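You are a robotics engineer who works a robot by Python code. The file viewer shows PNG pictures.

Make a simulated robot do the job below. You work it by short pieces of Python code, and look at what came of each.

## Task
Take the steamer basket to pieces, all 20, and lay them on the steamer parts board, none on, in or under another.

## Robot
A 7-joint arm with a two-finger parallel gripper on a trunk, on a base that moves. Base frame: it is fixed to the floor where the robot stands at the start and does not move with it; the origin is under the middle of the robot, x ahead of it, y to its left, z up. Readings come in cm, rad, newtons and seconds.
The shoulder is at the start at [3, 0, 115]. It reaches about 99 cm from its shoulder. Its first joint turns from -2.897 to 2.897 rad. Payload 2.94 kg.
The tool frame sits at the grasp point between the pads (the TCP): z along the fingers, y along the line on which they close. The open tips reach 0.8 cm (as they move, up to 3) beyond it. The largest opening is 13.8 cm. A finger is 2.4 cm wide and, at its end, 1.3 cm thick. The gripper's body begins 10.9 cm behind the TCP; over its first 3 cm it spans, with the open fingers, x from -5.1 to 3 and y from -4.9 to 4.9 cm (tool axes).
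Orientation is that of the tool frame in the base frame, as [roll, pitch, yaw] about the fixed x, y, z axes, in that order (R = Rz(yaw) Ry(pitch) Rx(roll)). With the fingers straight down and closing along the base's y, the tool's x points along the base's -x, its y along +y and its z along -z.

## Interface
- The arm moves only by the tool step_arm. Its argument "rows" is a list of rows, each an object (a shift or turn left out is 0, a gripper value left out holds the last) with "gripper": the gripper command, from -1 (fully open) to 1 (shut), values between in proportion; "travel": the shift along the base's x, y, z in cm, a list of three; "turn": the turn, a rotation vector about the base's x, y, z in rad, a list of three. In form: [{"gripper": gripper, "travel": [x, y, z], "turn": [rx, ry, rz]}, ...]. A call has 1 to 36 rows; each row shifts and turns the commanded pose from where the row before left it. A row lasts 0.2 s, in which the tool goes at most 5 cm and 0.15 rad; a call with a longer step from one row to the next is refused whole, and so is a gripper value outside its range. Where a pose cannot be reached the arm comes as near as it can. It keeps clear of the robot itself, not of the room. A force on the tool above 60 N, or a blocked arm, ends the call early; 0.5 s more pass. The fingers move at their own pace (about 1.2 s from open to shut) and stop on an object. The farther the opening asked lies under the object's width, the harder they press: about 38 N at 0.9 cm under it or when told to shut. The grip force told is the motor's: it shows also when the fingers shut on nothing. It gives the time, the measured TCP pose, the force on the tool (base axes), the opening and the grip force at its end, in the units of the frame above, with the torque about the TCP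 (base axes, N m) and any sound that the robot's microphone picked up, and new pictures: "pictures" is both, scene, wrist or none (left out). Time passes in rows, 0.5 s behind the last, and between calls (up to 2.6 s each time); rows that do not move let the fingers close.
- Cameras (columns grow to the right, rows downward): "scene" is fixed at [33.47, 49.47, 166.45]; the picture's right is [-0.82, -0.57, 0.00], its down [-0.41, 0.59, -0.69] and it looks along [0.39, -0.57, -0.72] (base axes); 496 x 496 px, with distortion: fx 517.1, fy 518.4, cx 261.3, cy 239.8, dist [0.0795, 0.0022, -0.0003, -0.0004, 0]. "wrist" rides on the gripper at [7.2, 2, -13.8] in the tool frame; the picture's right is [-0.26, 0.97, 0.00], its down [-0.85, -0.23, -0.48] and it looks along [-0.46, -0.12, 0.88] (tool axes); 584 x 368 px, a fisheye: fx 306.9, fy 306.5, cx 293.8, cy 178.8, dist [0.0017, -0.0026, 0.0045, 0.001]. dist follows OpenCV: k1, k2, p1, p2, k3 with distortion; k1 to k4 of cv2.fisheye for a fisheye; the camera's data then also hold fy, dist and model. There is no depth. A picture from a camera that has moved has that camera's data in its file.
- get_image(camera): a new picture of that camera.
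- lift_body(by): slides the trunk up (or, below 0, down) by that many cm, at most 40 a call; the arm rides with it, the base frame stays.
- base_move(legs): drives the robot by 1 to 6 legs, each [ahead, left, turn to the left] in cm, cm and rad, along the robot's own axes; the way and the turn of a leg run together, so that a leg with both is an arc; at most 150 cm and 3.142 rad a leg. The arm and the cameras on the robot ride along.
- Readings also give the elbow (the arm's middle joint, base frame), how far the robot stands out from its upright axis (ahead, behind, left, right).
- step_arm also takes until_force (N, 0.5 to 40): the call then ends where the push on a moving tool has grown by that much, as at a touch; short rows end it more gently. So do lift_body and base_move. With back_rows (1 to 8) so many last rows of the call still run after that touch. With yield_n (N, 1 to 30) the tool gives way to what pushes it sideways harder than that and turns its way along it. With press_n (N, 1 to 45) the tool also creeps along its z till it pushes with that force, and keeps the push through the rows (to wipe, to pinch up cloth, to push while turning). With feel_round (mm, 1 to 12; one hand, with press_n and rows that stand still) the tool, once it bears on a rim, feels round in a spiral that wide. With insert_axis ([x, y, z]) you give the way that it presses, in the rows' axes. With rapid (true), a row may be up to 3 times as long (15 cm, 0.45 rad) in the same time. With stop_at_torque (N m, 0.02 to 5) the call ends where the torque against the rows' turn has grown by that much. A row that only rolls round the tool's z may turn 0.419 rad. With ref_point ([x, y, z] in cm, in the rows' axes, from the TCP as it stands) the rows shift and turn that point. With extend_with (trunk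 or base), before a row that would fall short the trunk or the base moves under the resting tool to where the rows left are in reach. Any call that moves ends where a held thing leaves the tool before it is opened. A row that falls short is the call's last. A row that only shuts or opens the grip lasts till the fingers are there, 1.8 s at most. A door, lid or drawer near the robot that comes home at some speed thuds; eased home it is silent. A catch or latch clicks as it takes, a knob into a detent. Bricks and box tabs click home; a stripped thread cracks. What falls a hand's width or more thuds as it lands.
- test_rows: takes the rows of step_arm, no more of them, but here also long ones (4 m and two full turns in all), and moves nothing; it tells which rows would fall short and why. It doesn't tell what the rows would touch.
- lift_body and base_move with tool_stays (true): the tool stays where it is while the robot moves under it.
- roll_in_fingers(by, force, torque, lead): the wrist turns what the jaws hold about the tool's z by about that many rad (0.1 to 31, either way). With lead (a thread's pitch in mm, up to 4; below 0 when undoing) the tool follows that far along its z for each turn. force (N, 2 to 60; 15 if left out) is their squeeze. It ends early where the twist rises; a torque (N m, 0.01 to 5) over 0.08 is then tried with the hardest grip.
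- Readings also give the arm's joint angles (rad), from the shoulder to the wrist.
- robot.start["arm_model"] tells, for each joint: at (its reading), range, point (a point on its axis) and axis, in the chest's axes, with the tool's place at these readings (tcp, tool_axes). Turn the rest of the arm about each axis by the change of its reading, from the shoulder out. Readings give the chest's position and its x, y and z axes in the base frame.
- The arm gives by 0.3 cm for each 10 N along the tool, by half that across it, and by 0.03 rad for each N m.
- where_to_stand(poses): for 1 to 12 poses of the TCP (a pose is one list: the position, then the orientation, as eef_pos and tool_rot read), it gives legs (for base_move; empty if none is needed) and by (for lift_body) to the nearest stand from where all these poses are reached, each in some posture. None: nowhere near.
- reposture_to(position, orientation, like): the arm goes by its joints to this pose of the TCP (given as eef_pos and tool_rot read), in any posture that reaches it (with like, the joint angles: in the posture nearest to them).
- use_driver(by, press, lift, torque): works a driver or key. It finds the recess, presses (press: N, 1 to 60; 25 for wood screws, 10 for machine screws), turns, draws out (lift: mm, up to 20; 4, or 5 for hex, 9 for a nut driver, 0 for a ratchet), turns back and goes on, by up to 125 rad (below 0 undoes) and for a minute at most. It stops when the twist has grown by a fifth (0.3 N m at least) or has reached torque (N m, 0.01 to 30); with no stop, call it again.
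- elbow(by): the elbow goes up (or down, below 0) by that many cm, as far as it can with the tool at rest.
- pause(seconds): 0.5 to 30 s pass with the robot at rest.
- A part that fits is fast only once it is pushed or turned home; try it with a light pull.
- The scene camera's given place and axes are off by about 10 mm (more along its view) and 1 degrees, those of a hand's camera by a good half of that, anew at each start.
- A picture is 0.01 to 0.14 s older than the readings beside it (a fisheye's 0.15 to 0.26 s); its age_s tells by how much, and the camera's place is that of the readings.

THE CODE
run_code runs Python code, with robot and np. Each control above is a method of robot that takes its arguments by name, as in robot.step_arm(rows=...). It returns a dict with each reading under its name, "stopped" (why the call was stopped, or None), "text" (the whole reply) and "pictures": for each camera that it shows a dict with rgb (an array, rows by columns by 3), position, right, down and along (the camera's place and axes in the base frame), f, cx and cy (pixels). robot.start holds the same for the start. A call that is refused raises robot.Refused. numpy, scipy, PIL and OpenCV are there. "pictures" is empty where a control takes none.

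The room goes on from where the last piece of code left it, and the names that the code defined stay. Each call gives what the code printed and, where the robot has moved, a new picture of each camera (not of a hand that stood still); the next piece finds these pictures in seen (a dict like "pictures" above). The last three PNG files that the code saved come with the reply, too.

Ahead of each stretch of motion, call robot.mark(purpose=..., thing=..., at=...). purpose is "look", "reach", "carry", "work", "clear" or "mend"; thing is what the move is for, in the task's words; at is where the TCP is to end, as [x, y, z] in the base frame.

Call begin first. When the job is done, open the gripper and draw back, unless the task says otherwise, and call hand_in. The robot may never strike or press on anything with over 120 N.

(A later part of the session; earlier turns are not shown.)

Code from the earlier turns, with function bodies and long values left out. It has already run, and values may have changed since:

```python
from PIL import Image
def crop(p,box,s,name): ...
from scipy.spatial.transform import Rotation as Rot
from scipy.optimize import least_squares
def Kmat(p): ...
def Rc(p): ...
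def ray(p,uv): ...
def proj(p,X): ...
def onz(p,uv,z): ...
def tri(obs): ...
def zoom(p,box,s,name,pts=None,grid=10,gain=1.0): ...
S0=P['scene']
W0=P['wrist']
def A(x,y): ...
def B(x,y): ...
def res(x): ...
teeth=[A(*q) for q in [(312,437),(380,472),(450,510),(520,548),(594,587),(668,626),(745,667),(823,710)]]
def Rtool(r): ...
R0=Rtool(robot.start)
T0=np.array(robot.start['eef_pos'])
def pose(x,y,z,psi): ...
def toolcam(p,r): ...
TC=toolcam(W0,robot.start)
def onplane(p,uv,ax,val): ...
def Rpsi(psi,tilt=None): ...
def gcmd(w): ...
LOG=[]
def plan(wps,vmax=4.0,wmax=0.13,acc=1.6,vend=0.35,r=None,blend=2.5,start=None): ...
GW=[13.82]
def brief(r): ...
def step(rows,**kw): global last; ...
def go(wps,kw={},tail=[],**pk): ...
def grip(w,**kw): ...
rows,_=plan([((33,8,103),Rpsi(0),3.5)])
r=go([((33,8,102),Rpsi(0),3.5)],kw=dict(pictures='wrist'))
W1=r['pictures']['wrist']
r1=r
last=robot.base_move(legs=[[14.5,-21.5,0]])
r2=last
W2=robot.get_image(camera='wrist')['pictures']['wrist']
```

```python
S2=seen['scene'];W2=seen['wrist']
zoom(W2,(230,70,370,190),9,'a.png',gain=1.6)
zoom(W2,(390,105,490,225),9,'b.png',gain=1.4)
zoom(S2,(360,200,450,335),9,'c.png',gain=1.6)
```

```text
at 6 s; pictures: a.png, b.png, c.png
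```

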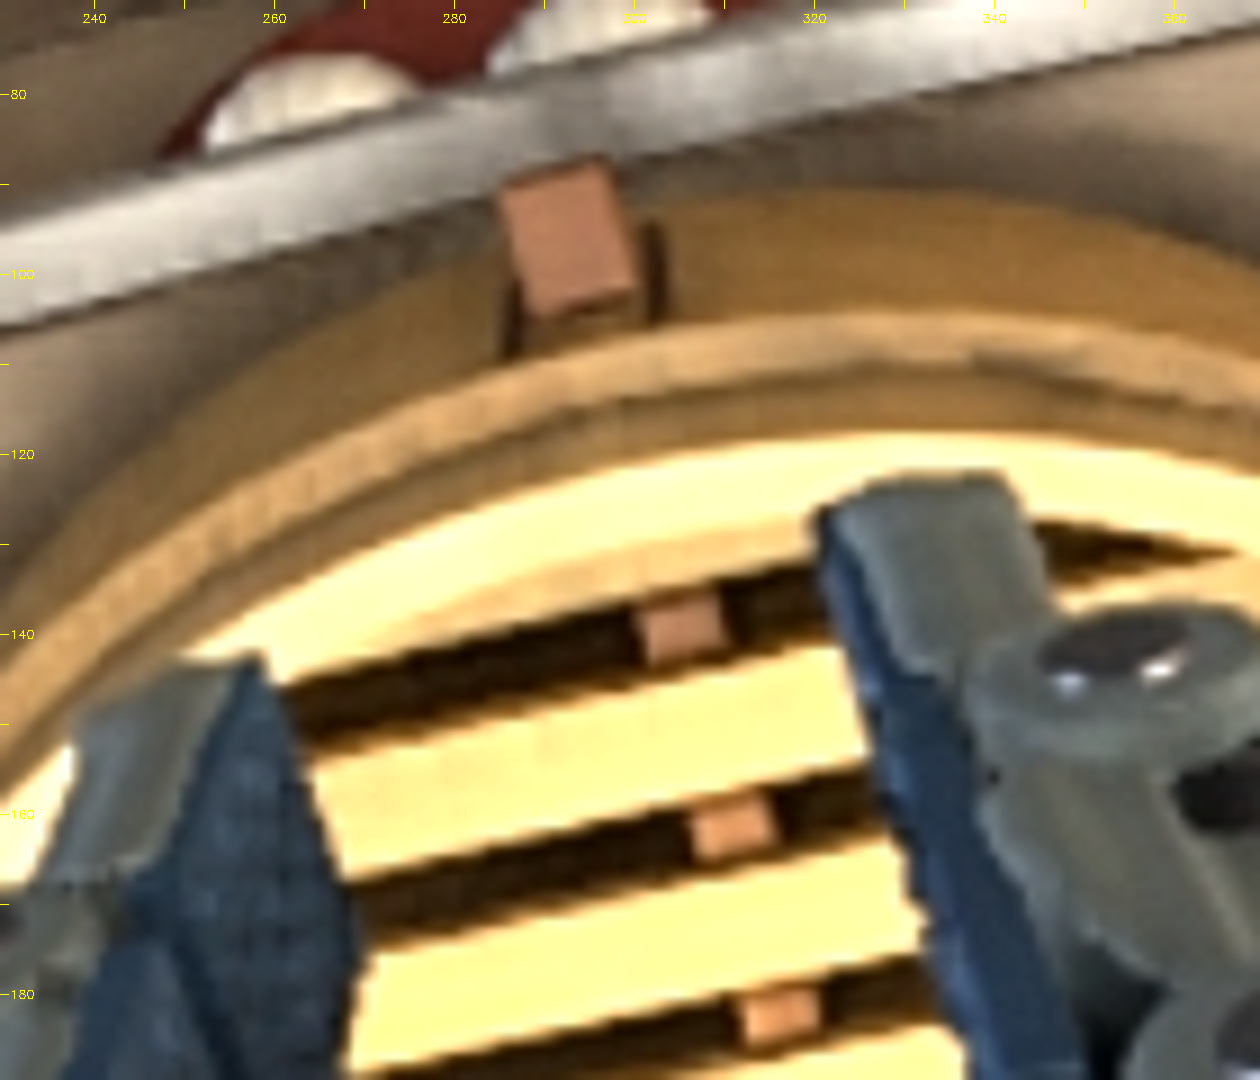

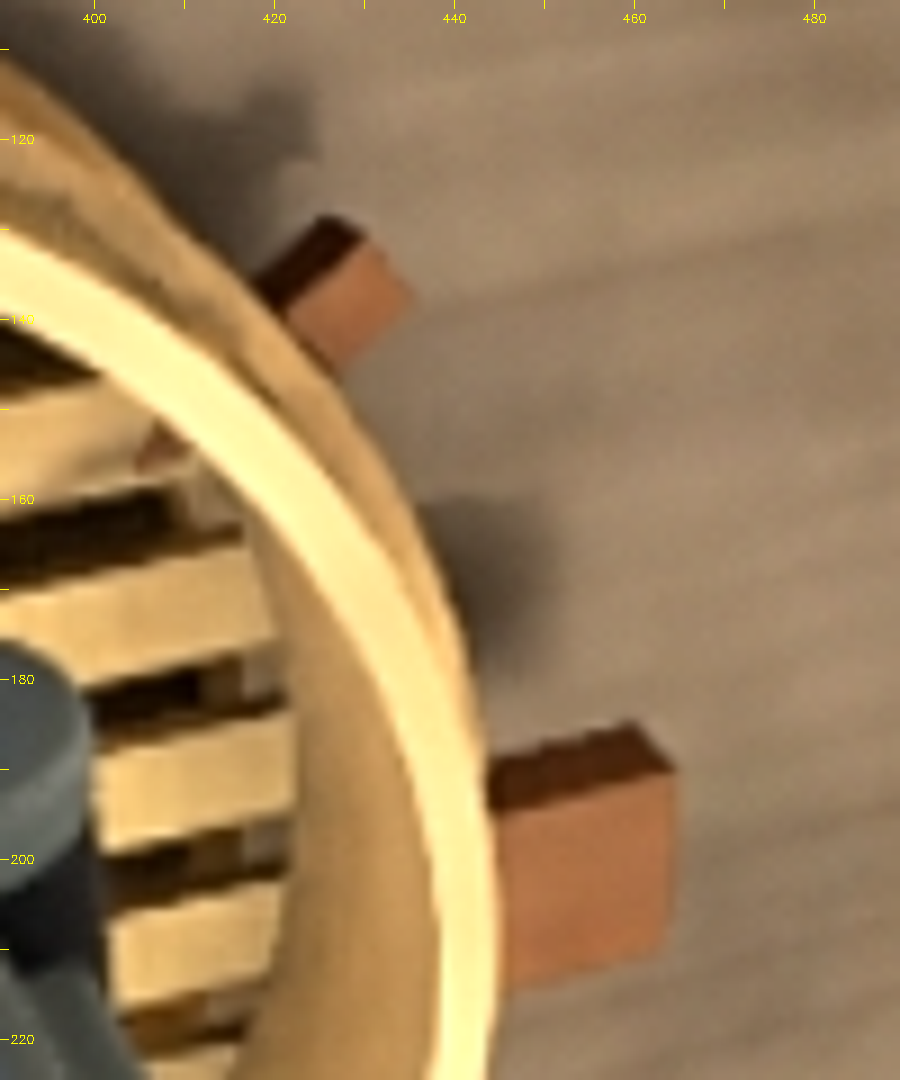

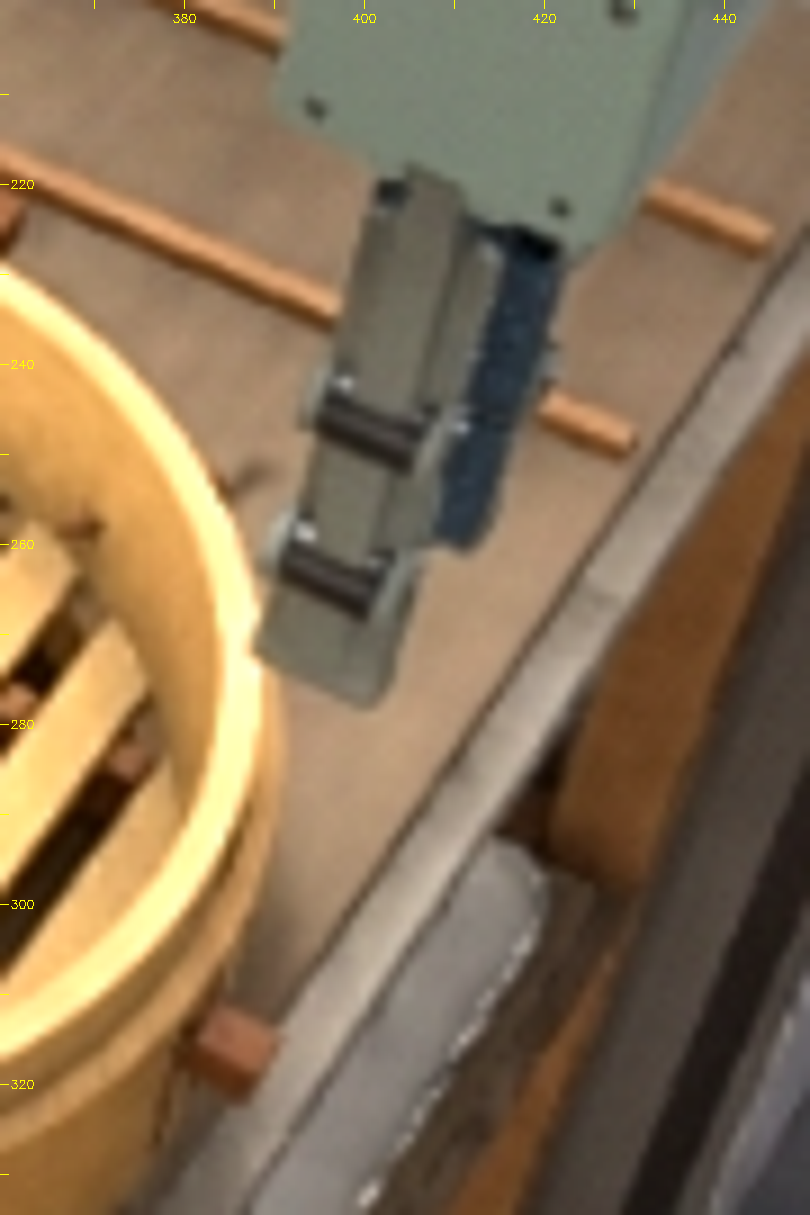

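```python
def Z(box,s): return lambda x,y:(box[0]+x/s-.5,box[1]+y/s-.5)
a9=Z((230,70),9);b9=Z((390,105),9);c9=Z((360,200),9);z4=Z((120,100),4);s7=Z((225,280),7)
VIEWS={'W0':(W0,robot.start),'W1':(W1,r1),'W2':(W2,r2),'S':(S0,None)}
OBS=[]
def ob(v,n,uv,sig=.5): OBS.append((v,n,np.array(uv,float),sig))
for i,q in enumerate([(742,158),(765,247),(786,331),(805,409),(823,480),(839,545),(853,607),(866,661)]): ob('W2',f't{i}',z4(*q)); ob('S',f't{i}',teeth[7-i])
for i,q in enumerate([(545,325),(535,387),(528,447),(521,503),(513,555),(505,604)]): ob('W0',f't{i}',B(*q),.8)
ob('W2','p180a',a9(503,185));ob('W2','p180b',a9(605,162));ob('S','p180a',s7(1162,252));ob('S','p180b',s7(1143,277))
ob('W2','p120a',b9(368,238));ob('W2','p120b',b9(415,295));ob('S','p120a',s7(630,478),.7);ob('S','p120b',s7(580,478),.7)
ob('W2','l90a',b9(677,770));ob('W2','l90b',b9(665,948));ob('S','l90a',s7(312,372));ob('S','l90b',s7(226,322))
ob('S','corner',(461,205));ob('W0','corner',(203,231),.8);ob('S','bat1',(445,225.3));ob('W0','bat1',(259.3,225.8));ob('S','bat2',(429.5,248));ob('W0','bat2',(313.2,215))
zoom(W1,(150,210,350,368),6,'a.png',gain=1.6)
zoom(W2,(20,130,230,260),6,'b.png',gain=1.6)
zoom(W1,(0,130,200,300),6,'c.png',gain=1.8)
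```

```text
at 6 s; pictures: a.png, b.png, c.png
```

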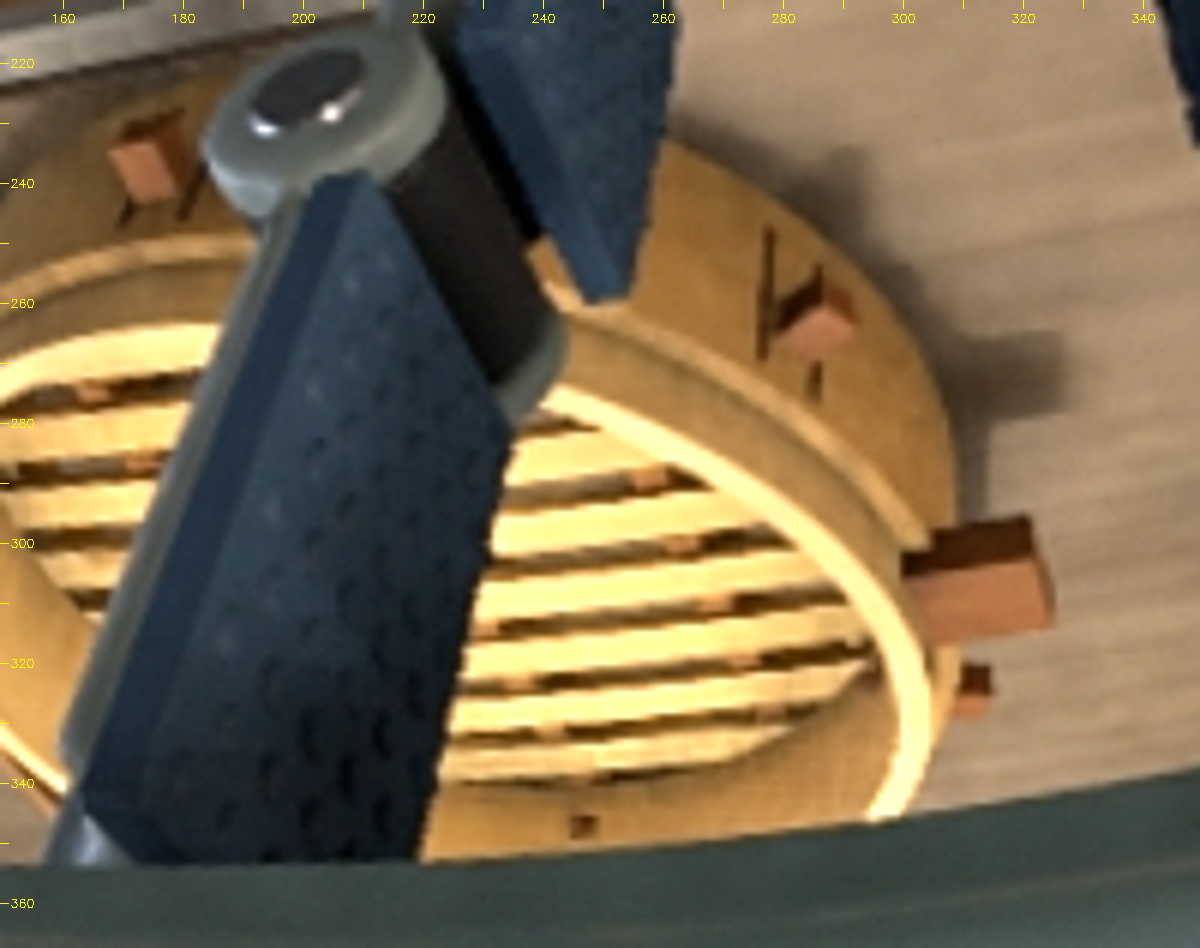

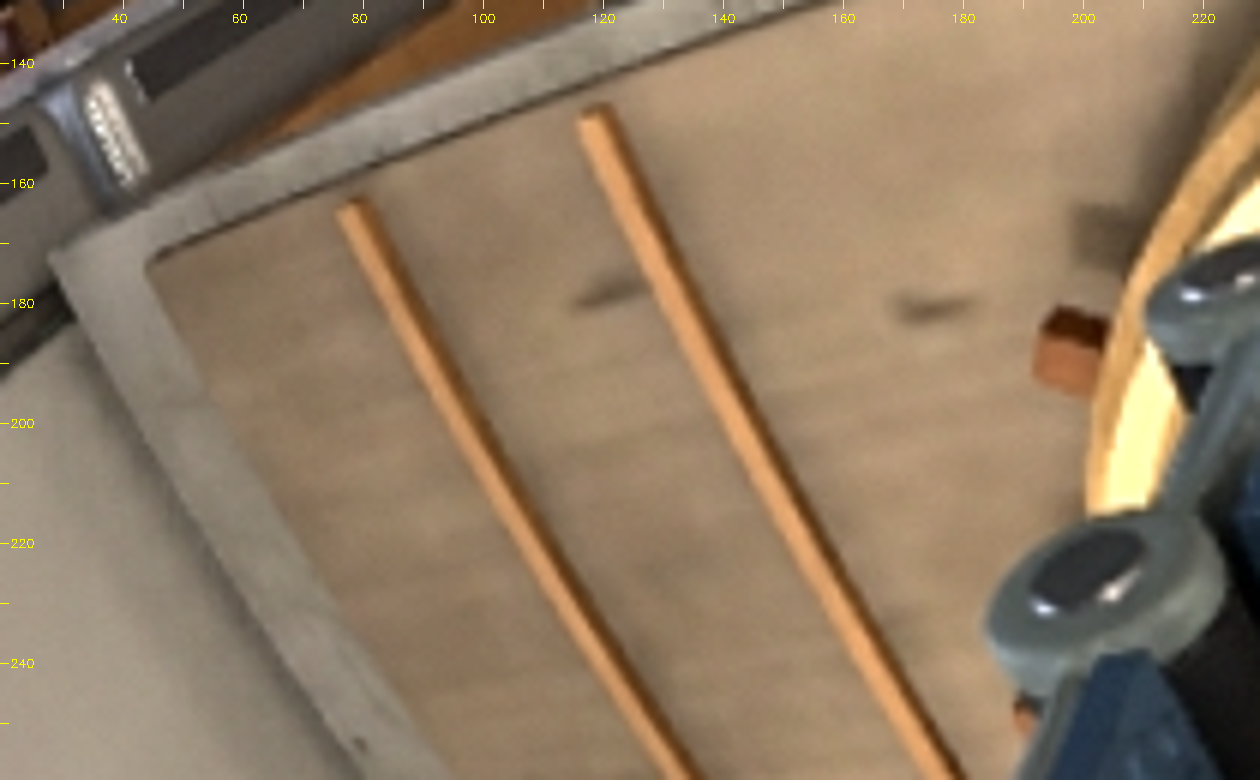

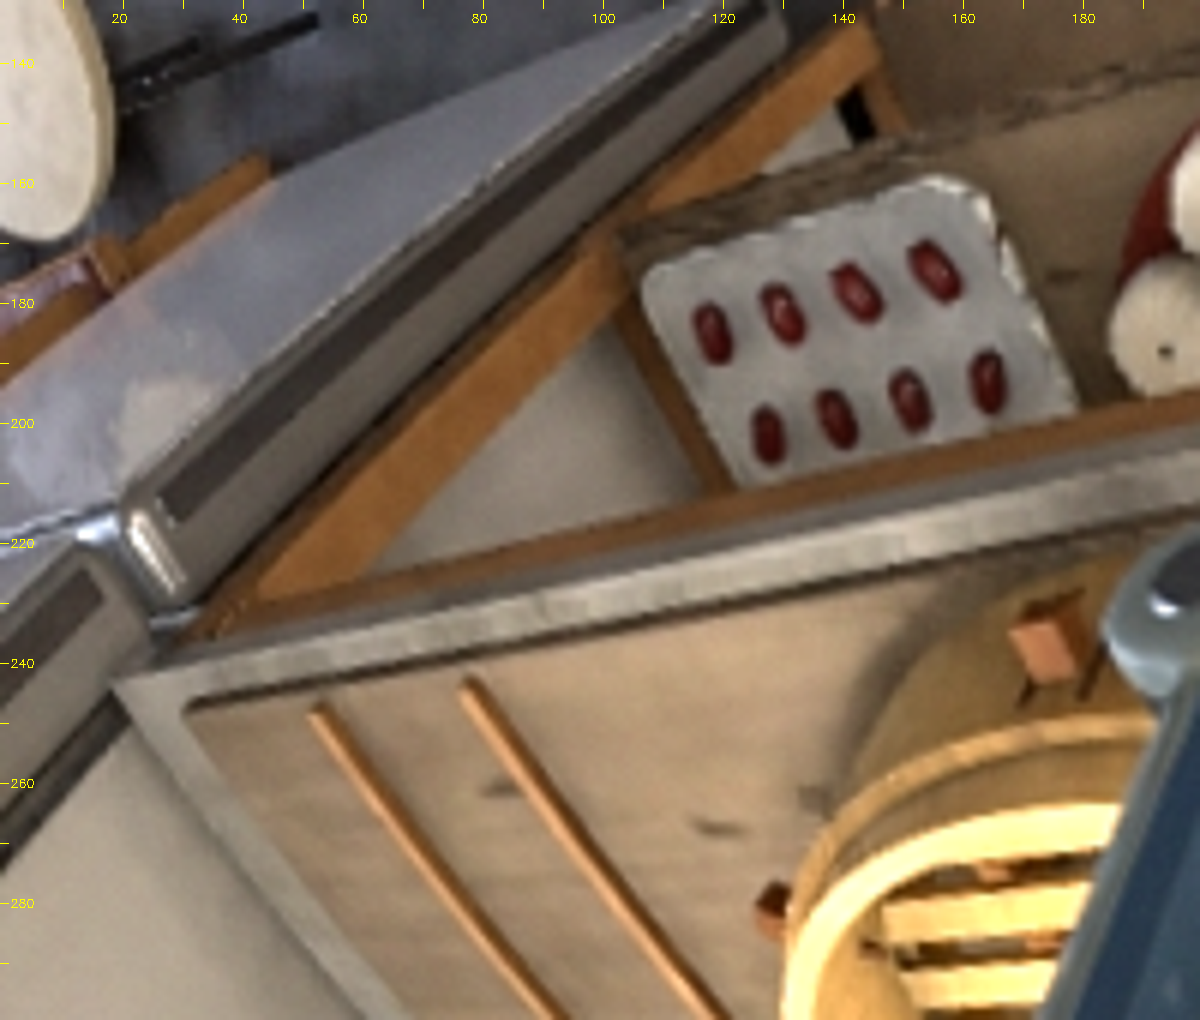

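```python
w1a=Z((150,210),6);w2b=Z((20,130),6);w1c=Z((0,130),6)
ob('W1','p180a',w1a(108,150));ob('W1','p180b',w1a(150,141));ob('W1','p120a',w1a(823,303),.7);ob('W1','p120b',w1a(858,323),.7);ob('W1','l90a',w1a(1037,560));ob('W1','l90b',w1a(1054,624))
ob('W2','corner',w2b(145,266));ob('W2','bat1',w2b(347,207));ob('W2','bat2',w2b(590,113));ob('W1','corner',w1c(183,712));ob('W1','bat1',w1c(313,712));ob('W1','bat2',w1c(465,686))
ob('W2','k1',w2b(608,294),1);ob('W2','k2',w2b(928,309),1);ob('W1','k1',w1c(505,789),1);ob('W1','k2',w1c(718,827),1);ob('W0','k1',(304.5,237.3),1);ob('W0','k2',(358,238.3),1);ob('S','k1',(414.3,235.3),1);ob('S','k2',(386.5,252.5),1)
# tool-frame points: (view, uv, x sign, y, z-name, z offset)
FING=[('W0',(170,181),1,-6.91,'zo'),('W0',(186.5,214),-1,-6.91,'zo'),('W0',(419,118),1,6.91,'zo'),('W0',(422.5,157),-1,6.91,'zo'),
('W0',(168,248),-1,-6.91,'zo2'),('W0',(146,213),1,-6.91,'zo2'),('W0',(449,185),-1,6.91,'zo2'),('W0',(448,138),1,6.91,'zo2'),
('W0',(140,308),-1,-6.91,'zo3'),('W0',(110,271),1,-6.91,'zo3'),('W0',(496,240),-1,6.91,'zo3'),('W0',(502,183),1,6.91,'zo3'),
('W2',a9(260,655),1,-1.785,'zc'),('W2',a9(367,955),-1,-1.785,'zc'),('W2',a9(815,513),1,1.785,'zc')]
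def adj(p,d,local=True):
    q=dict(p);R=Rc(p).T;q['position']=p['position']+R@d[:3];R=R@Rot.from_rotvec(d[3:6]).as_matrix()
    q['right'],q['down'],q['along']=R.T;return q
def BA(verbose=True):
    global DW,DS,LM,ZF
    names=sorted({o[1] for o in OBS});vs=[v for v in VIEWS if VIEWS[v][1] is not None]
    zn=sorted({f[4] for f in FING})
    X0=[tri([(VIEWS[v][0],uv) for v,n,uv,s in OBS if n==m])[0] for m in names]
    x0=np.r_[np.zeros(12),np.zeros(6*len(vs)),np.ravel(X0),[{'zo':.7,'zo2':-2.8,'zo3':-6.8}.get(z,2.8) for z in zn],1.15]
    def un(x):
        k=12+6*len(vs);return x[:6],x[6:12],dict(zip(vs,x[12:k].reshape(-1,6))),dict(zip(names,x[k:k+3*len(names)].reshape(-1,3))),dict(zip(zn,x[k+3*len(names):-1])),x[-1]
    def f(x,show=False):
        dw,ds,dv,lm,zf,hw=un(x);cams={v:(adj(adj(VIEWS[v][0],dv[v]),dw) if v in dv else adj(VIEWS[v][0],ds)) for v in VIEWS}
        r=[dw[:3]/.4,dw[3:]/.008,ds[:3]/1.,ds[3:]/.015,[(hw-1.15)/.05],[(zf['zo']-.75)/.1]]
        for v in vs:r+=[dv[v][:3]/.06,dv[v][3:]/.002]
        for v in VIEWS:
            L=[o for o in OBS if o[0]==v]
            if not L: continue
            e=proj(cams[v],[lm[o[1]] for o in L])-np.array([o[2] for o in L]);r.append((e/np.array([o[3] for o in L])[:,None]).ravel())
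            if show:print(v,[(o[1],float(np.linalg.norm(k).round(1))) for o,k in zip(L,e)])
        tc=adj(TCn,dw)
        e=proj(tc,[(sx*hw,y,zf[z]) for v,uv,sx,y,z in FING])-np.array([F[1] for F in FING]);r.append(e.ravel()/1.5)
        if show:print('fing',e.round(1).tolist())
        return np.concatenate(r)
    s=least_squares(f,x0,loss='soft_l1',f_scale=2);f(s.x,verbose);DW,DS,dv,LM,ZF,hw=un(s.x)
    print('DW',DW[:3],np.degrees(DW[3:]),'DS',DS[:3],np.degrees(DS[3:]),ZF,hw)
    cov=np.linalg.inv(s.jac.T@s.jac);sd=np.sqrt(np.diag(cov));print('sd',sd[:3],np.degrees(sd[3:6]),'lm sd',sd[12+6*len(vs):][:3])
    if verbose:
        for n in names:print(n,LM[n])
tcs=[toolcam(*VIEWS[v]) for v in('W0','W1','W2')]
for t in tcs:print(t['position'],np.degrees(Rot.from_matrix(Rc(t)@Rc(tcs[0]).T).as_rotvec()))
TCn=dict(tcs[0]);TCn['position']=np.mean([t['position'] for t in tcs],0);Rm=Rot.from_matrix([Rc(t) for t in tcs]).mean().as_matrix();TCn['right'],TCn['down'],TCn['along']=Rm
BA()
```

```text
[  7.13   1.95 -13.86] [0. 0. 0.]
[  7.27   2.   -13.93] [ 0.01 -0.06  0.05]
[  7.16   2.01 -13.9 ] [-0.09 -0.11  0.16]
W0 [('t0', 4.2), ('t1', 2.9), ('t2', 1.8), ('t3', 1.0), ('t4', 0.6), ('t5', 0.7), ('corner', 1.9), ('bat1', 0.2), ('bat2', 1.7), ('k1', 2.0), ('k2', 4.7)]
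W1 [('p180a', 0.5), ('p180b', 0.2), ('p120a', 0.6), ('p120b', 0.7), ('l90a', 0.2), ('l90b', 0.3), ('corner', 0.6), ('bat1', 0.2), ('bat2', 0.5), ('k1', 0.6), ('k2', 0.3)]
W2 [('t0', 0.3), ('t1', 0.3), ('t2', 0.2), ('t3', 0.1), ('t4', 0.2), ('t5', 0.3), ('t6', 0.0), ('t7', 0.0), ('p180a', 0.1), ('p180b', 0.1), ('p120a', 0.1), ('p120b', 0.1), ('l90a', 0.4), ('l90b', 0.4), ('corner', 0.4), ('bat1', 0.3), ('bat2', 0.3), ('k1', 0.8), ('k2', 1.0)]
S [('t0', 0.4), ('t1', 0.3), ('t2', 0.2), ('t3', 0.4), ('t4', 0.2), ('t5', 0.2), ('t6', 0.0), ('t7', 0.0), ('p180a', 0.9), ('p180b', 0.3), ('p120a', 0.7), ('p120b', 0.8), ('l90a', 0.7), ('l90b', 0.2), ('corner', 0.3), ('bat1', 0.3), ('bat2', 0.6), ('k1', 0.5), ('k2', 1.1)]
fing [[-0.6, -1.0], [-0.7, -1.0], [1.5, -1.5], [1.9, -0.8], [0.1, 0.3], [0.9, -1.1], [0.6, 0.0], [0.2, 0.9], [-0.1, 1.1], [-0.9, -0.9], [-2.4, 0.1], [-1.5, 2.6], [0.8, -0.2], [0.6, 0.5], [0.1, -0.2]]
DW [-0.05  0.34  0.64] [ 0.61 -0.09 -0.04] DS [ 0.27 -0.55  0.13] [-0.19 -0.05  0.02] {'zc': np.float64(2.810915652246553), 'zo': np.float64(0.7357772343765644), 'zo2': np.float64(-2.4766625799504727), 'zo3': np.float64(-6.4846031505592565)} 1.1349528547748107
sd [0.07 0.09 0.12] [0.28 0.23 0.13] lm sd [0.22 0.18 0.29]
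bat1 [ 47.53 -48.4   79.54]
bat2 [ 47.7  -39.59  79.25]
corner [ 47.   -58.56  78.7 ]
k1 [ 52.28 -41.97  78.76]
k2 [ 55.08 -33.22  78.79]
l90a [62.54  4.16 86.4 ]
l90b [65.43  4.05 86.4 ]
p120a [54.78  0.84 84.  ]
p120b [55.79  1.49 83.87]
p180a [ 46.44 -14.08  83.96]
p180b [ 46.48 -12.89  83.96]
t0 [ 53.21 -13.69  81.44]
t1 [ 56.19 -13.75  81.48]
t2 [ 59.18 -13.78  81.53]
t3 [ 62.12 -13.82  81.59]
t4 [ 65.1  -13.84  81.58]
t5 [ 68.   -13.87  81.62]
t6 [ 71.1  -13.99  81.54]
t7 [ 74.08 -14.05  81.46]
at 6 s; pictures: none, as the robot has not moved
```

```python
OBS=[o for o in OBS if not(o[0]=='W0' and o[1][0]=='t')]
BA()
def cw(p): return adj(p,DW)
def cs(p): return adj(p,DS)
zoom(cw(W0),(370,200,520,330),8,'a.png',pts=[LM[f't{i}'] for i in range(8)],gain=1.2)
```

```text
W0 [('corner', 0.5), ('bat1', 0.1), ('bat2', 0.5), ('k1', 0.1), ('k2', 0.2)]
W1 [('p180a', 0.4), ('p180b', 0.2), ('p120a', 0.5), ('p120b', 0.5), ('l90a', 0.2), ('l90b', 0.2), ('corner', 0.2), ('bat1', 0.2), ('bat2', 0.3), ('k1', 0.5), ('k2', 0.2)]
W2 [('t0', 0.1), ('t1', 0.0), ('t2', 0.0), ('t3', 0.1), ('t4', 0.0), ('t5', 0.0), ('t6', 0.0), ('t7', 0.0), ('p180a', 0.1), ('p180b', 0.1), ('p120a', 0.1), ('p120b', 0.1), ('l90a', 0.5), ('l90b', 0.3), ('corner', 0.6), ('bat1', 0.1), ('bat2', 0.5), ('k1', 0.1), ('k2', 0.2)]
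S [('t0', 0.2), ('t1', 0.1), ('t2', 0.1), ('t3', 0.2), ('t4', 0.1), ('t5', 0.0), ('t6', 0.1), ('t7', 0.0), ('p180a', 0.8), ('p180b', 0.3), ('p120a', 0.6), ('p120b', 0.7), ('l90a', 0.6), ('l90b', 0.3), ('corner', 0.5), ('bat1', 0.3), ('bat2', 0.4), ('k1', 0.5), ('k2', 0.5)]
fing [[-0.7, -0.8], [-0.7, -0.8], [1.5, -1.9], [2.0, -1.2], [0.2, 0.5], [0.8, -0.7], [0.7, -0.3], [0.1, 0.6], [0.2, 1.4], [-0.7, -0.4], [-2.4, -0.2], [-1.6, 2.4], [0.6, -0.2], [0.5, 0.6], [-0.0, -0.3]]
DW [-0.03  0.31  0.65] [ 0.48 -0.14  0.1 ] DS [ 0.22 -0.55 -0.14] [-0.19 -0.07 -0.01] {'zc': np.float64(2.796940278174996), 'zo': np.float64(0.7355847181961809), 'zo2': np.float64(-2.4708694016484034), 'zo3': np.float64(-6.471694765771144)} 1.135851047533789
sd [0.08 0.09 0.12] [0.27 0.26 0.13] lm sd [0.23 0.21 0.29]
bat1 [ 47.58 -48.84  79.22]
bat2 [ 47.78 -39.86  79.1 ]
corner [ 47.03 -59.28  78.19]
k1 [ 52.46 -42.46  78.43]
k2 [ 55.31 -33.65  78.44]
l90a [62.6   4.14 86.31]
l90b [65.5   4.02 86.3 ]
p120a [54.82  0.81 83.9 ]
p120b [55.83  1.46 83.77]
p180a [ 46.44 -14.14  83.86]
p180b [ 46.48 -12.94  83.86]
t0 [ 53.2  -13.73  81.33]
t1 [ 56.18 -13.78  81.41]
t2 [ 59.21 -13.84  81.4 ]
t3 [ 62.21 -13.9   81.4 ]
t4 [ 65.23 -13.95  81.36]
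t5 [ 68.18 -14.    81.39]
t6 [ 71.22 -14.09  81.4 ]
t7 [ 74.22 -14.14  81.32]
at 6 s; pictures: a.png
```

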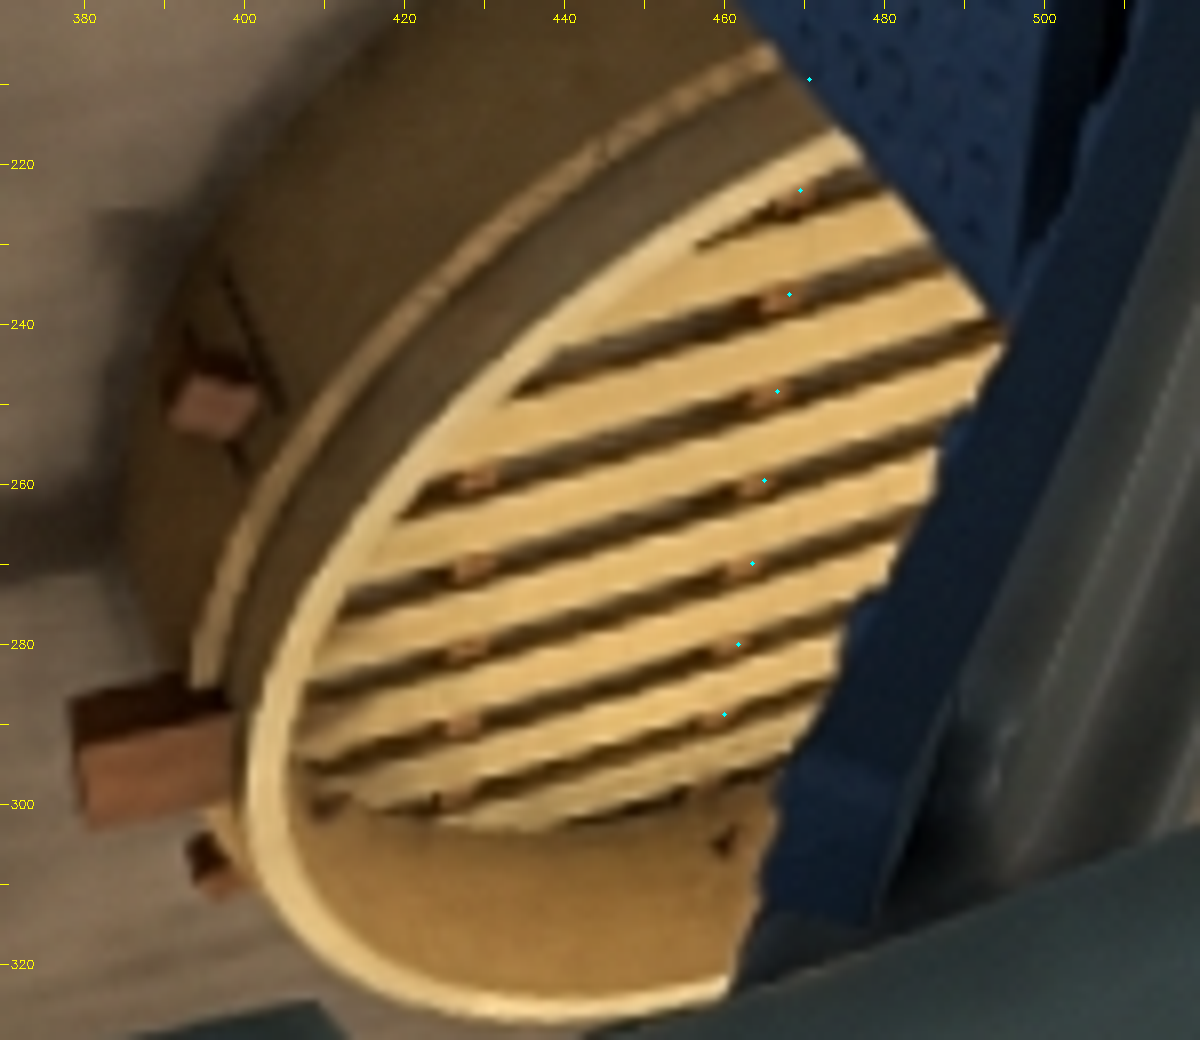

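```python
w0a=Z((370,200),8)
for i,q in enumerate([(778,297),(766,393),(753,483),(740,567),(728,645),(714,716)]): ob('W0',f't{i+2}',w0a(*q),.6)
ob('W0','p240a',w0a(184,374),.6);ob('W0','p240b',w0a(167,421),.6);ob('W2','p240a',w2b(1040,333),.6);ob('W2','p240b',w2b(1032,378),.6)
BA()
C=np.mean([LM[f't{i}'] for i in range(8)],0)[:2];TH=np.arctan2(*(LM['t7']-LM['t0'])[1::-1]);print(C,np.degrees(TH))
for n in('p180','p120','p240','l90'):
    m=(LM[n+'a']+LM[n+'b'])/2;d=m[:2]-C;print(n,m,np.hypot(*d),np.degrees(np.arctan2(d[1],d[0])),np.linalg.norm(LM[n+'a']-LM[n+'b']))
def circ(c,r,z,n=72):
    a=np.linspace(0,2*np.pi,n,endpoint=False);return np.c_[c[0]+r*np.cos(a),c[1]+r*np.sin(a),np.full(n,z)]
def pegpts(c,th,r0=15.7,r1=17.3,z=83.85,hw=.6):
    L=[]
    for k in range(6):
        a=th+k*np.pi/3;e=np.array([np.cos(a),np.sin(a)]);t=np.array([-e[1],e[0]])
        for r in(r0,r1):
            for s in(-1,1):L.append(np.r_[c+r*e+s*hw*t,z])
    return np.array(L)
M=np.r_[circ(C,14.7,87.3),circ(C,13.9,87.3),circ(C,15.6,85.2),circ(C,15.6,78.3),pegpts(C,TH)]
zoom(cw(W2),(180,75,480,325),4,'a.png',pts=M,gain=1.1)
zoom(cs(S0),(225,200,405,365),7,'b.png',pts=M,gain=1.1)
```

```text
W0 [('corner', 0.5), ('bat1', 0.1), ('bat2', 0.4), ('k1', 0.1), ('k2', 0.3), ('t2', 0.1), ('t3', 0.1), ('t4', 0.1), ('t5', 0.2), ('t6', 0.1), ('t7', 0.1), ('p240a', 0.0), ('p240b', 0.2)]
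W1 [('p180a', 0.5), ('p180b', 0.2), ('p120a', 0.5), ('p120b', 0.5), ('l90a', 0.2), ('l90b', 0.2), ('corner', 0.2), ('bat1', 0.2), ('bat2', 0.3), ('k1', 0.5), ('k2', 0.3)]
W2 [('t0', 0.1), ('t1', 0.0), ('t2', 0.1), ('t3', 0.2), ('t4', 0.1), ('t5', 0.1), ('t6', 0.1), ('t7', 0.1), ('p180a', 0.1), ('p180b', 0.0), ('p120a', 0.0), ('p120b', 0.1), ('l90a', 0.5), ('l90b', 0.3), ('corner', 0.6), ('bat1', 0.2), ('bat2', 0.4), ('k1', 0.1), ('k2', 0.4), ('p240a', 0.0), ('p240b', 0.1)]
S [('t0', 0.2), ('t1', 0.1), ('t2', 0.1), ('t3', 0.2), ('t4', 0.1), ('t5', 0.1), ('t6', 0.1), ('t7', 0.1), ('p180a', 0.9), ('p180b', 0.3), ('p120a', 0.5), ('p120b', 0.7), ('l90a', 0.6), ('l90b', 0.2), ('corner', 0.5), ('bat1', 0.3), ('bat2', 0.3), ('k1', 0.4), ('k2', 0.5)]
fing [[-0.9, -0.9], [-0.8, -0.9], [1.5, -1.8], [1.9, -1.2], [0.2, 0.4], [0.8, -0.8], [0.6, -0.2], [0.2, 0.7], [0.4, 1.5], [-0.5, -0.4], [-2.5, -0.2], [-1.5, 2.6], [0.4, -0.2], [0.4, 0.6], [-0.0, -0.3]]
DW [-0.07  0.29  0.66] [0.4  0.01 0.08] DS [ 0.3  -0.77 -0.36] [-0.28 -0.17  0.01] {'zc': np.float64(2.7840743798788763), 'zo': np.float64(0.737814876530026), 'zo2': np.float64(-2.460943433007919), 'zo3': np.float64(-6.458900882068317)} 1.136724869456778
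sd [0.07 0.09 0.12] [0.26 0.23 0.13] lm sd [0.22 0.18 0.28]
bat1 [ 47.65 -48.69  79.28]
bat2 [ 47.84 -39.72  79.18]
corner [ 47.11 -59.11  78.23]
k1 [ 52.51 -42.31  78.52]
k2 [ 55.34 -33.51  78.55]
l90a [62.69  4.18 86.28]
l90b [65.6   4.07 86.28]
p120a [54.89  0.84 83.87]
p120b [55.91  1.48 83.73]
p180a [ 46.51 -14.14  83.83]
p180b [ 46.54 -12.94  83.83]
p240a [ 54.58 -28.49  83.35]
p240b [ 55.41 -28.98  83.65]
t0 [ 53.29 -13.73  81.27]
t1 [ 56.27 -13.77  81.34]
t2 [ 59.32 -13.84  81.31]
t3 [ 62.33 -13.9   81.31]
t4 [ 65.37 -13.95  81.27]
t5 [ 68.34 -14.    81.29]
t6 [ 71.37 -14.07  81.32]
t7 [ 74.38 -14.13  81.24]
[ 63.83 -13.92] -1.095804470673485
p180 [ 46.52 -13.54  83.83] 17.312731459949195 178.72645893311994 1.193768346959266
p120 [55.4   1.16 83.8 ] 17.284090846695648 119.20742169382734 1.2133845582442644
p240 [ 54.99 -28.73  83.5 ] 17.247571525870544 -120.82927982127363 1.0110396898889609
l90 [64.15  4.12 86.28] 18.04957435428168 88.9984370793035 2.912237761324198
at 6 s; pictures: a.png, b.png
```

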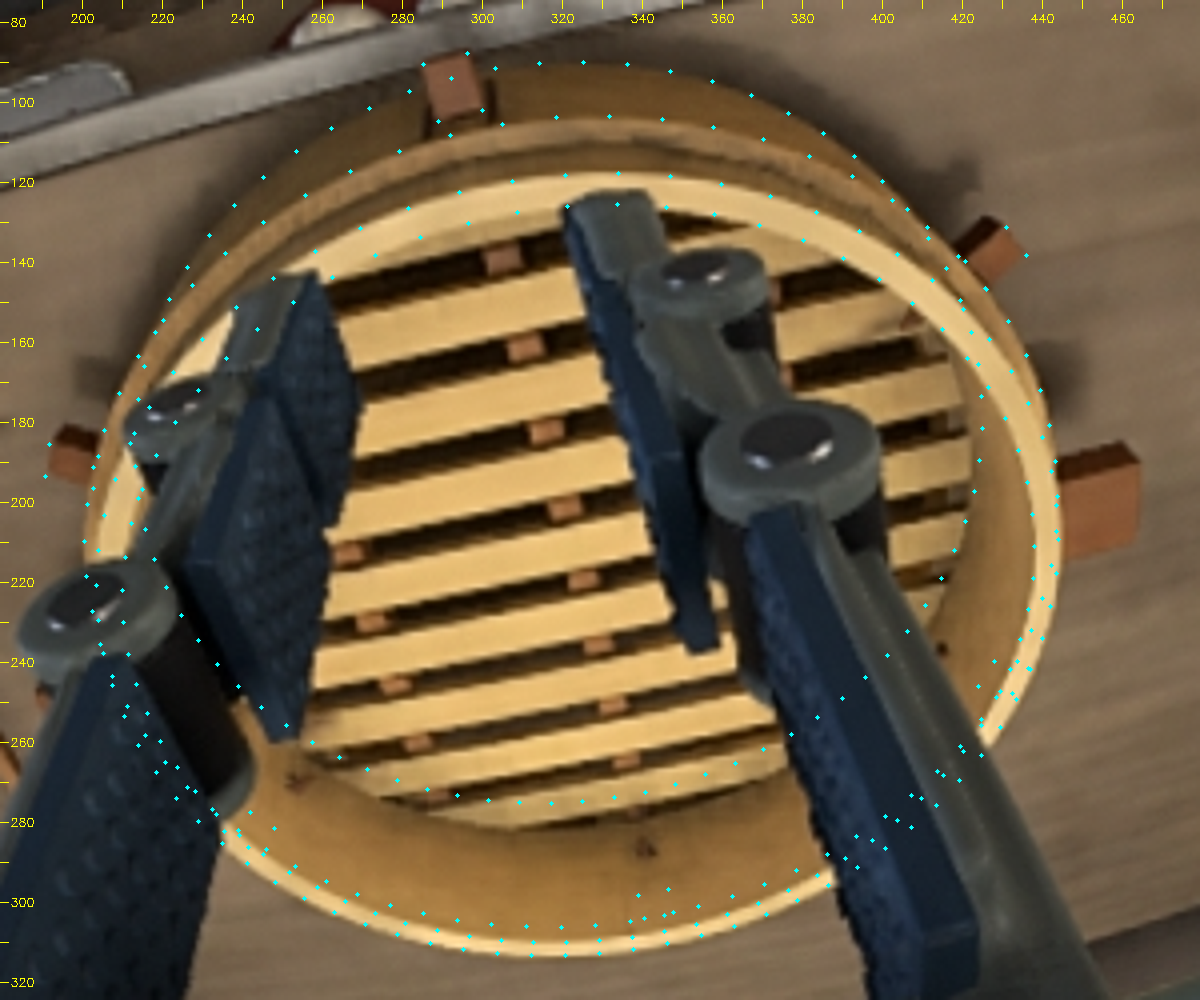

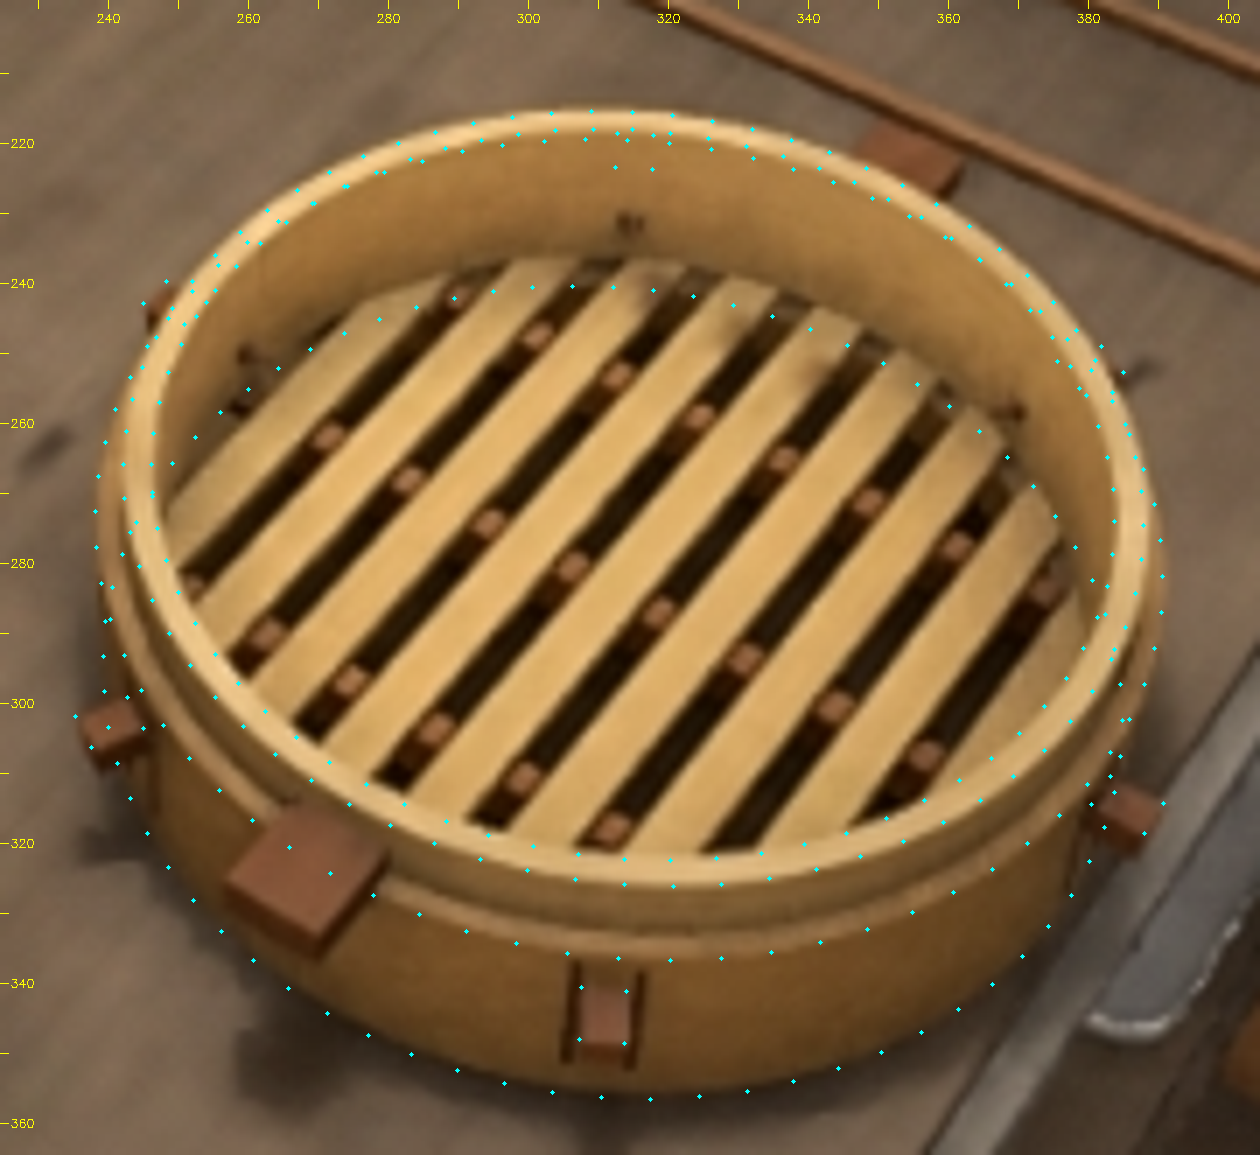

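```python
def eu(deg): a=np.radians(deg)+TH;return np.array([np.cos(a),np.sin(a),0.])
def PP(deg,r,z): return np.r_[C,z]+r*eu(deg)
THd=np.degrees(TH)
robot.mark(purpose='reach',thing='near peg',at=list(PP(180,17.2,85.5)))
r3=go([(PP(180,17.2,89),Rpsi(THd),3.0)],kw=dict(pictures='both'))
W3=robot.get_image(camera='wrist')['pictures']['wrist']
zoom(cw(W3),(220,60,400,220),7,'a.png',pts=pegpts(C,TH),gain=1.4)
```

```text
t 7.6 pos [46.65, -13.67, 88.94] rot [ 0.1 -0.  -1.1] F [0.4, 0.3, -1.0] T [0.02, -0.04, 0.0] w 3.08 gf 0.1 stop None
    ["joints allow a turn about the tool's z of: [3.84, -4.363]"]
at 8 s; pictures: scene, wrist, a.png
```

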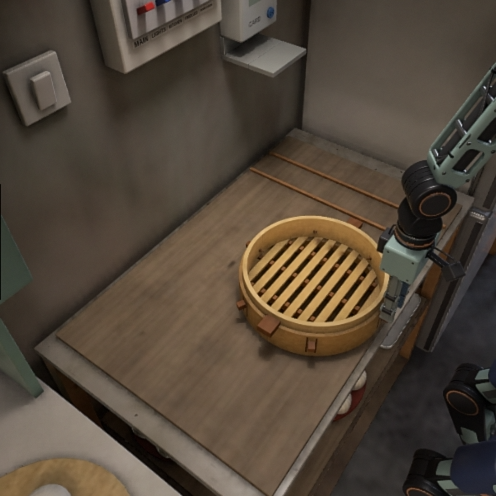

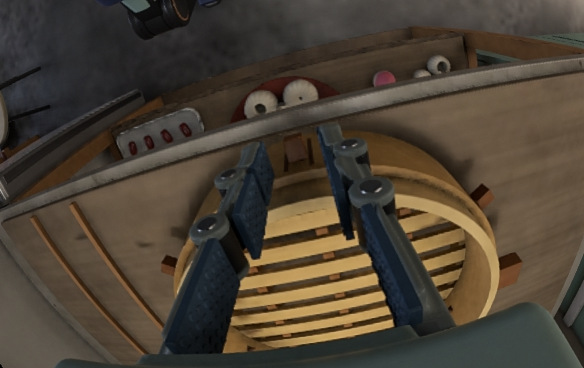

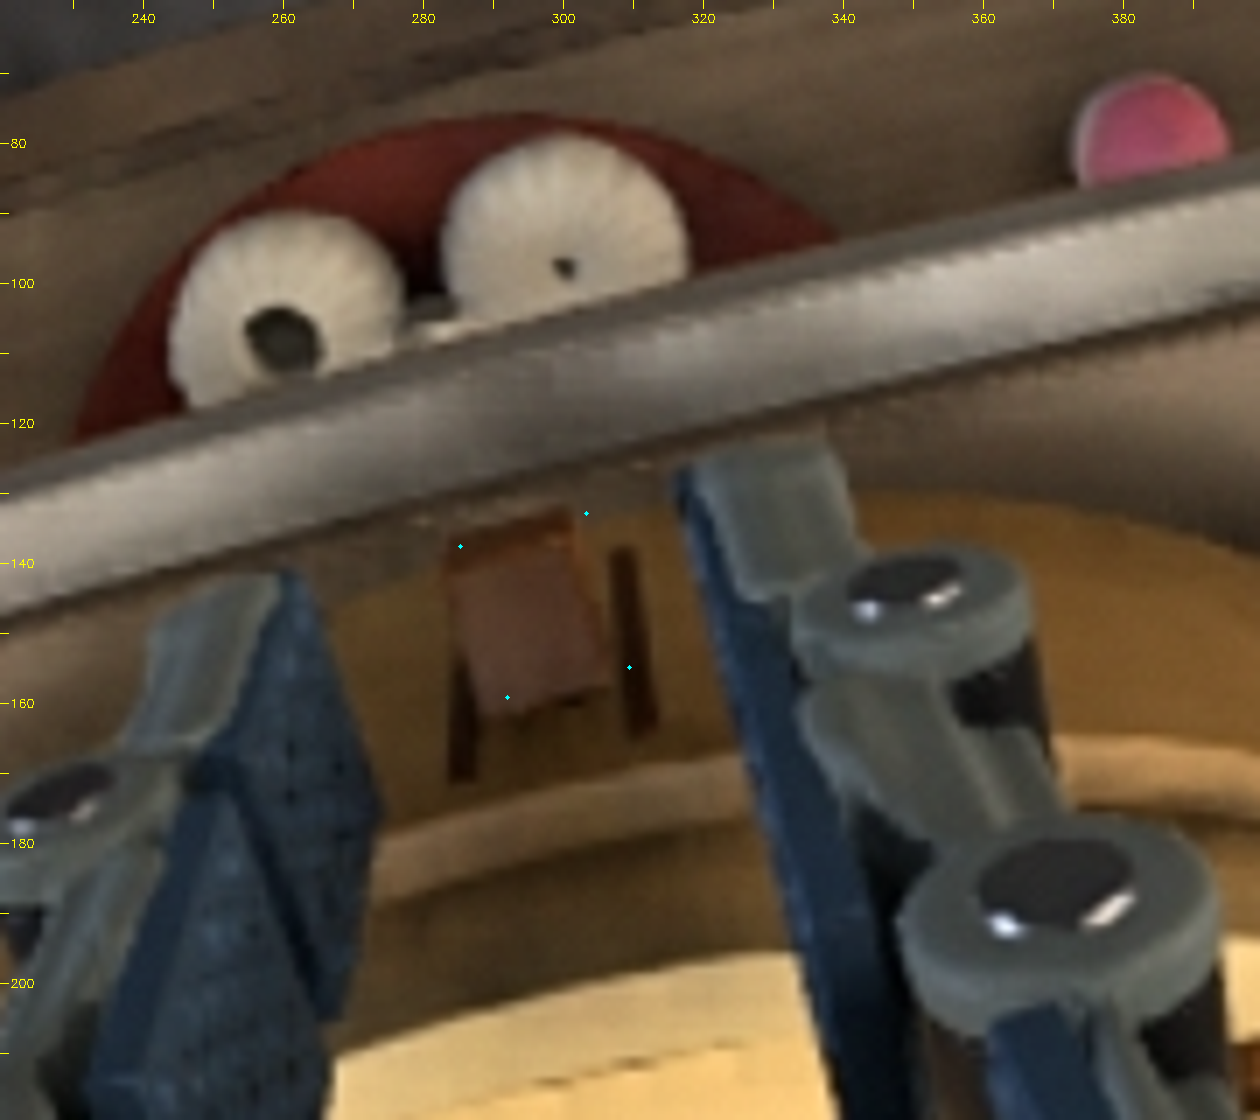

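```python
zoom(W3,(440,160,540,300),8,'a.png',gain=1.8)
zoom(W3,(0,180,200,300),7,'b.png',gain=1.8)
zoom(W3,(230,200,400,350),7,'c.png',gain=1.4)
print(toolcam(W3,r3)['position'],toolcam(r3['pictures']['wrist'],r3)['position'])
```

```text
[  7.15   2.03 -14.01] [  7.15   2.03 -14.01]
at 8 s; pictures: a.png, b.png, c.png
```

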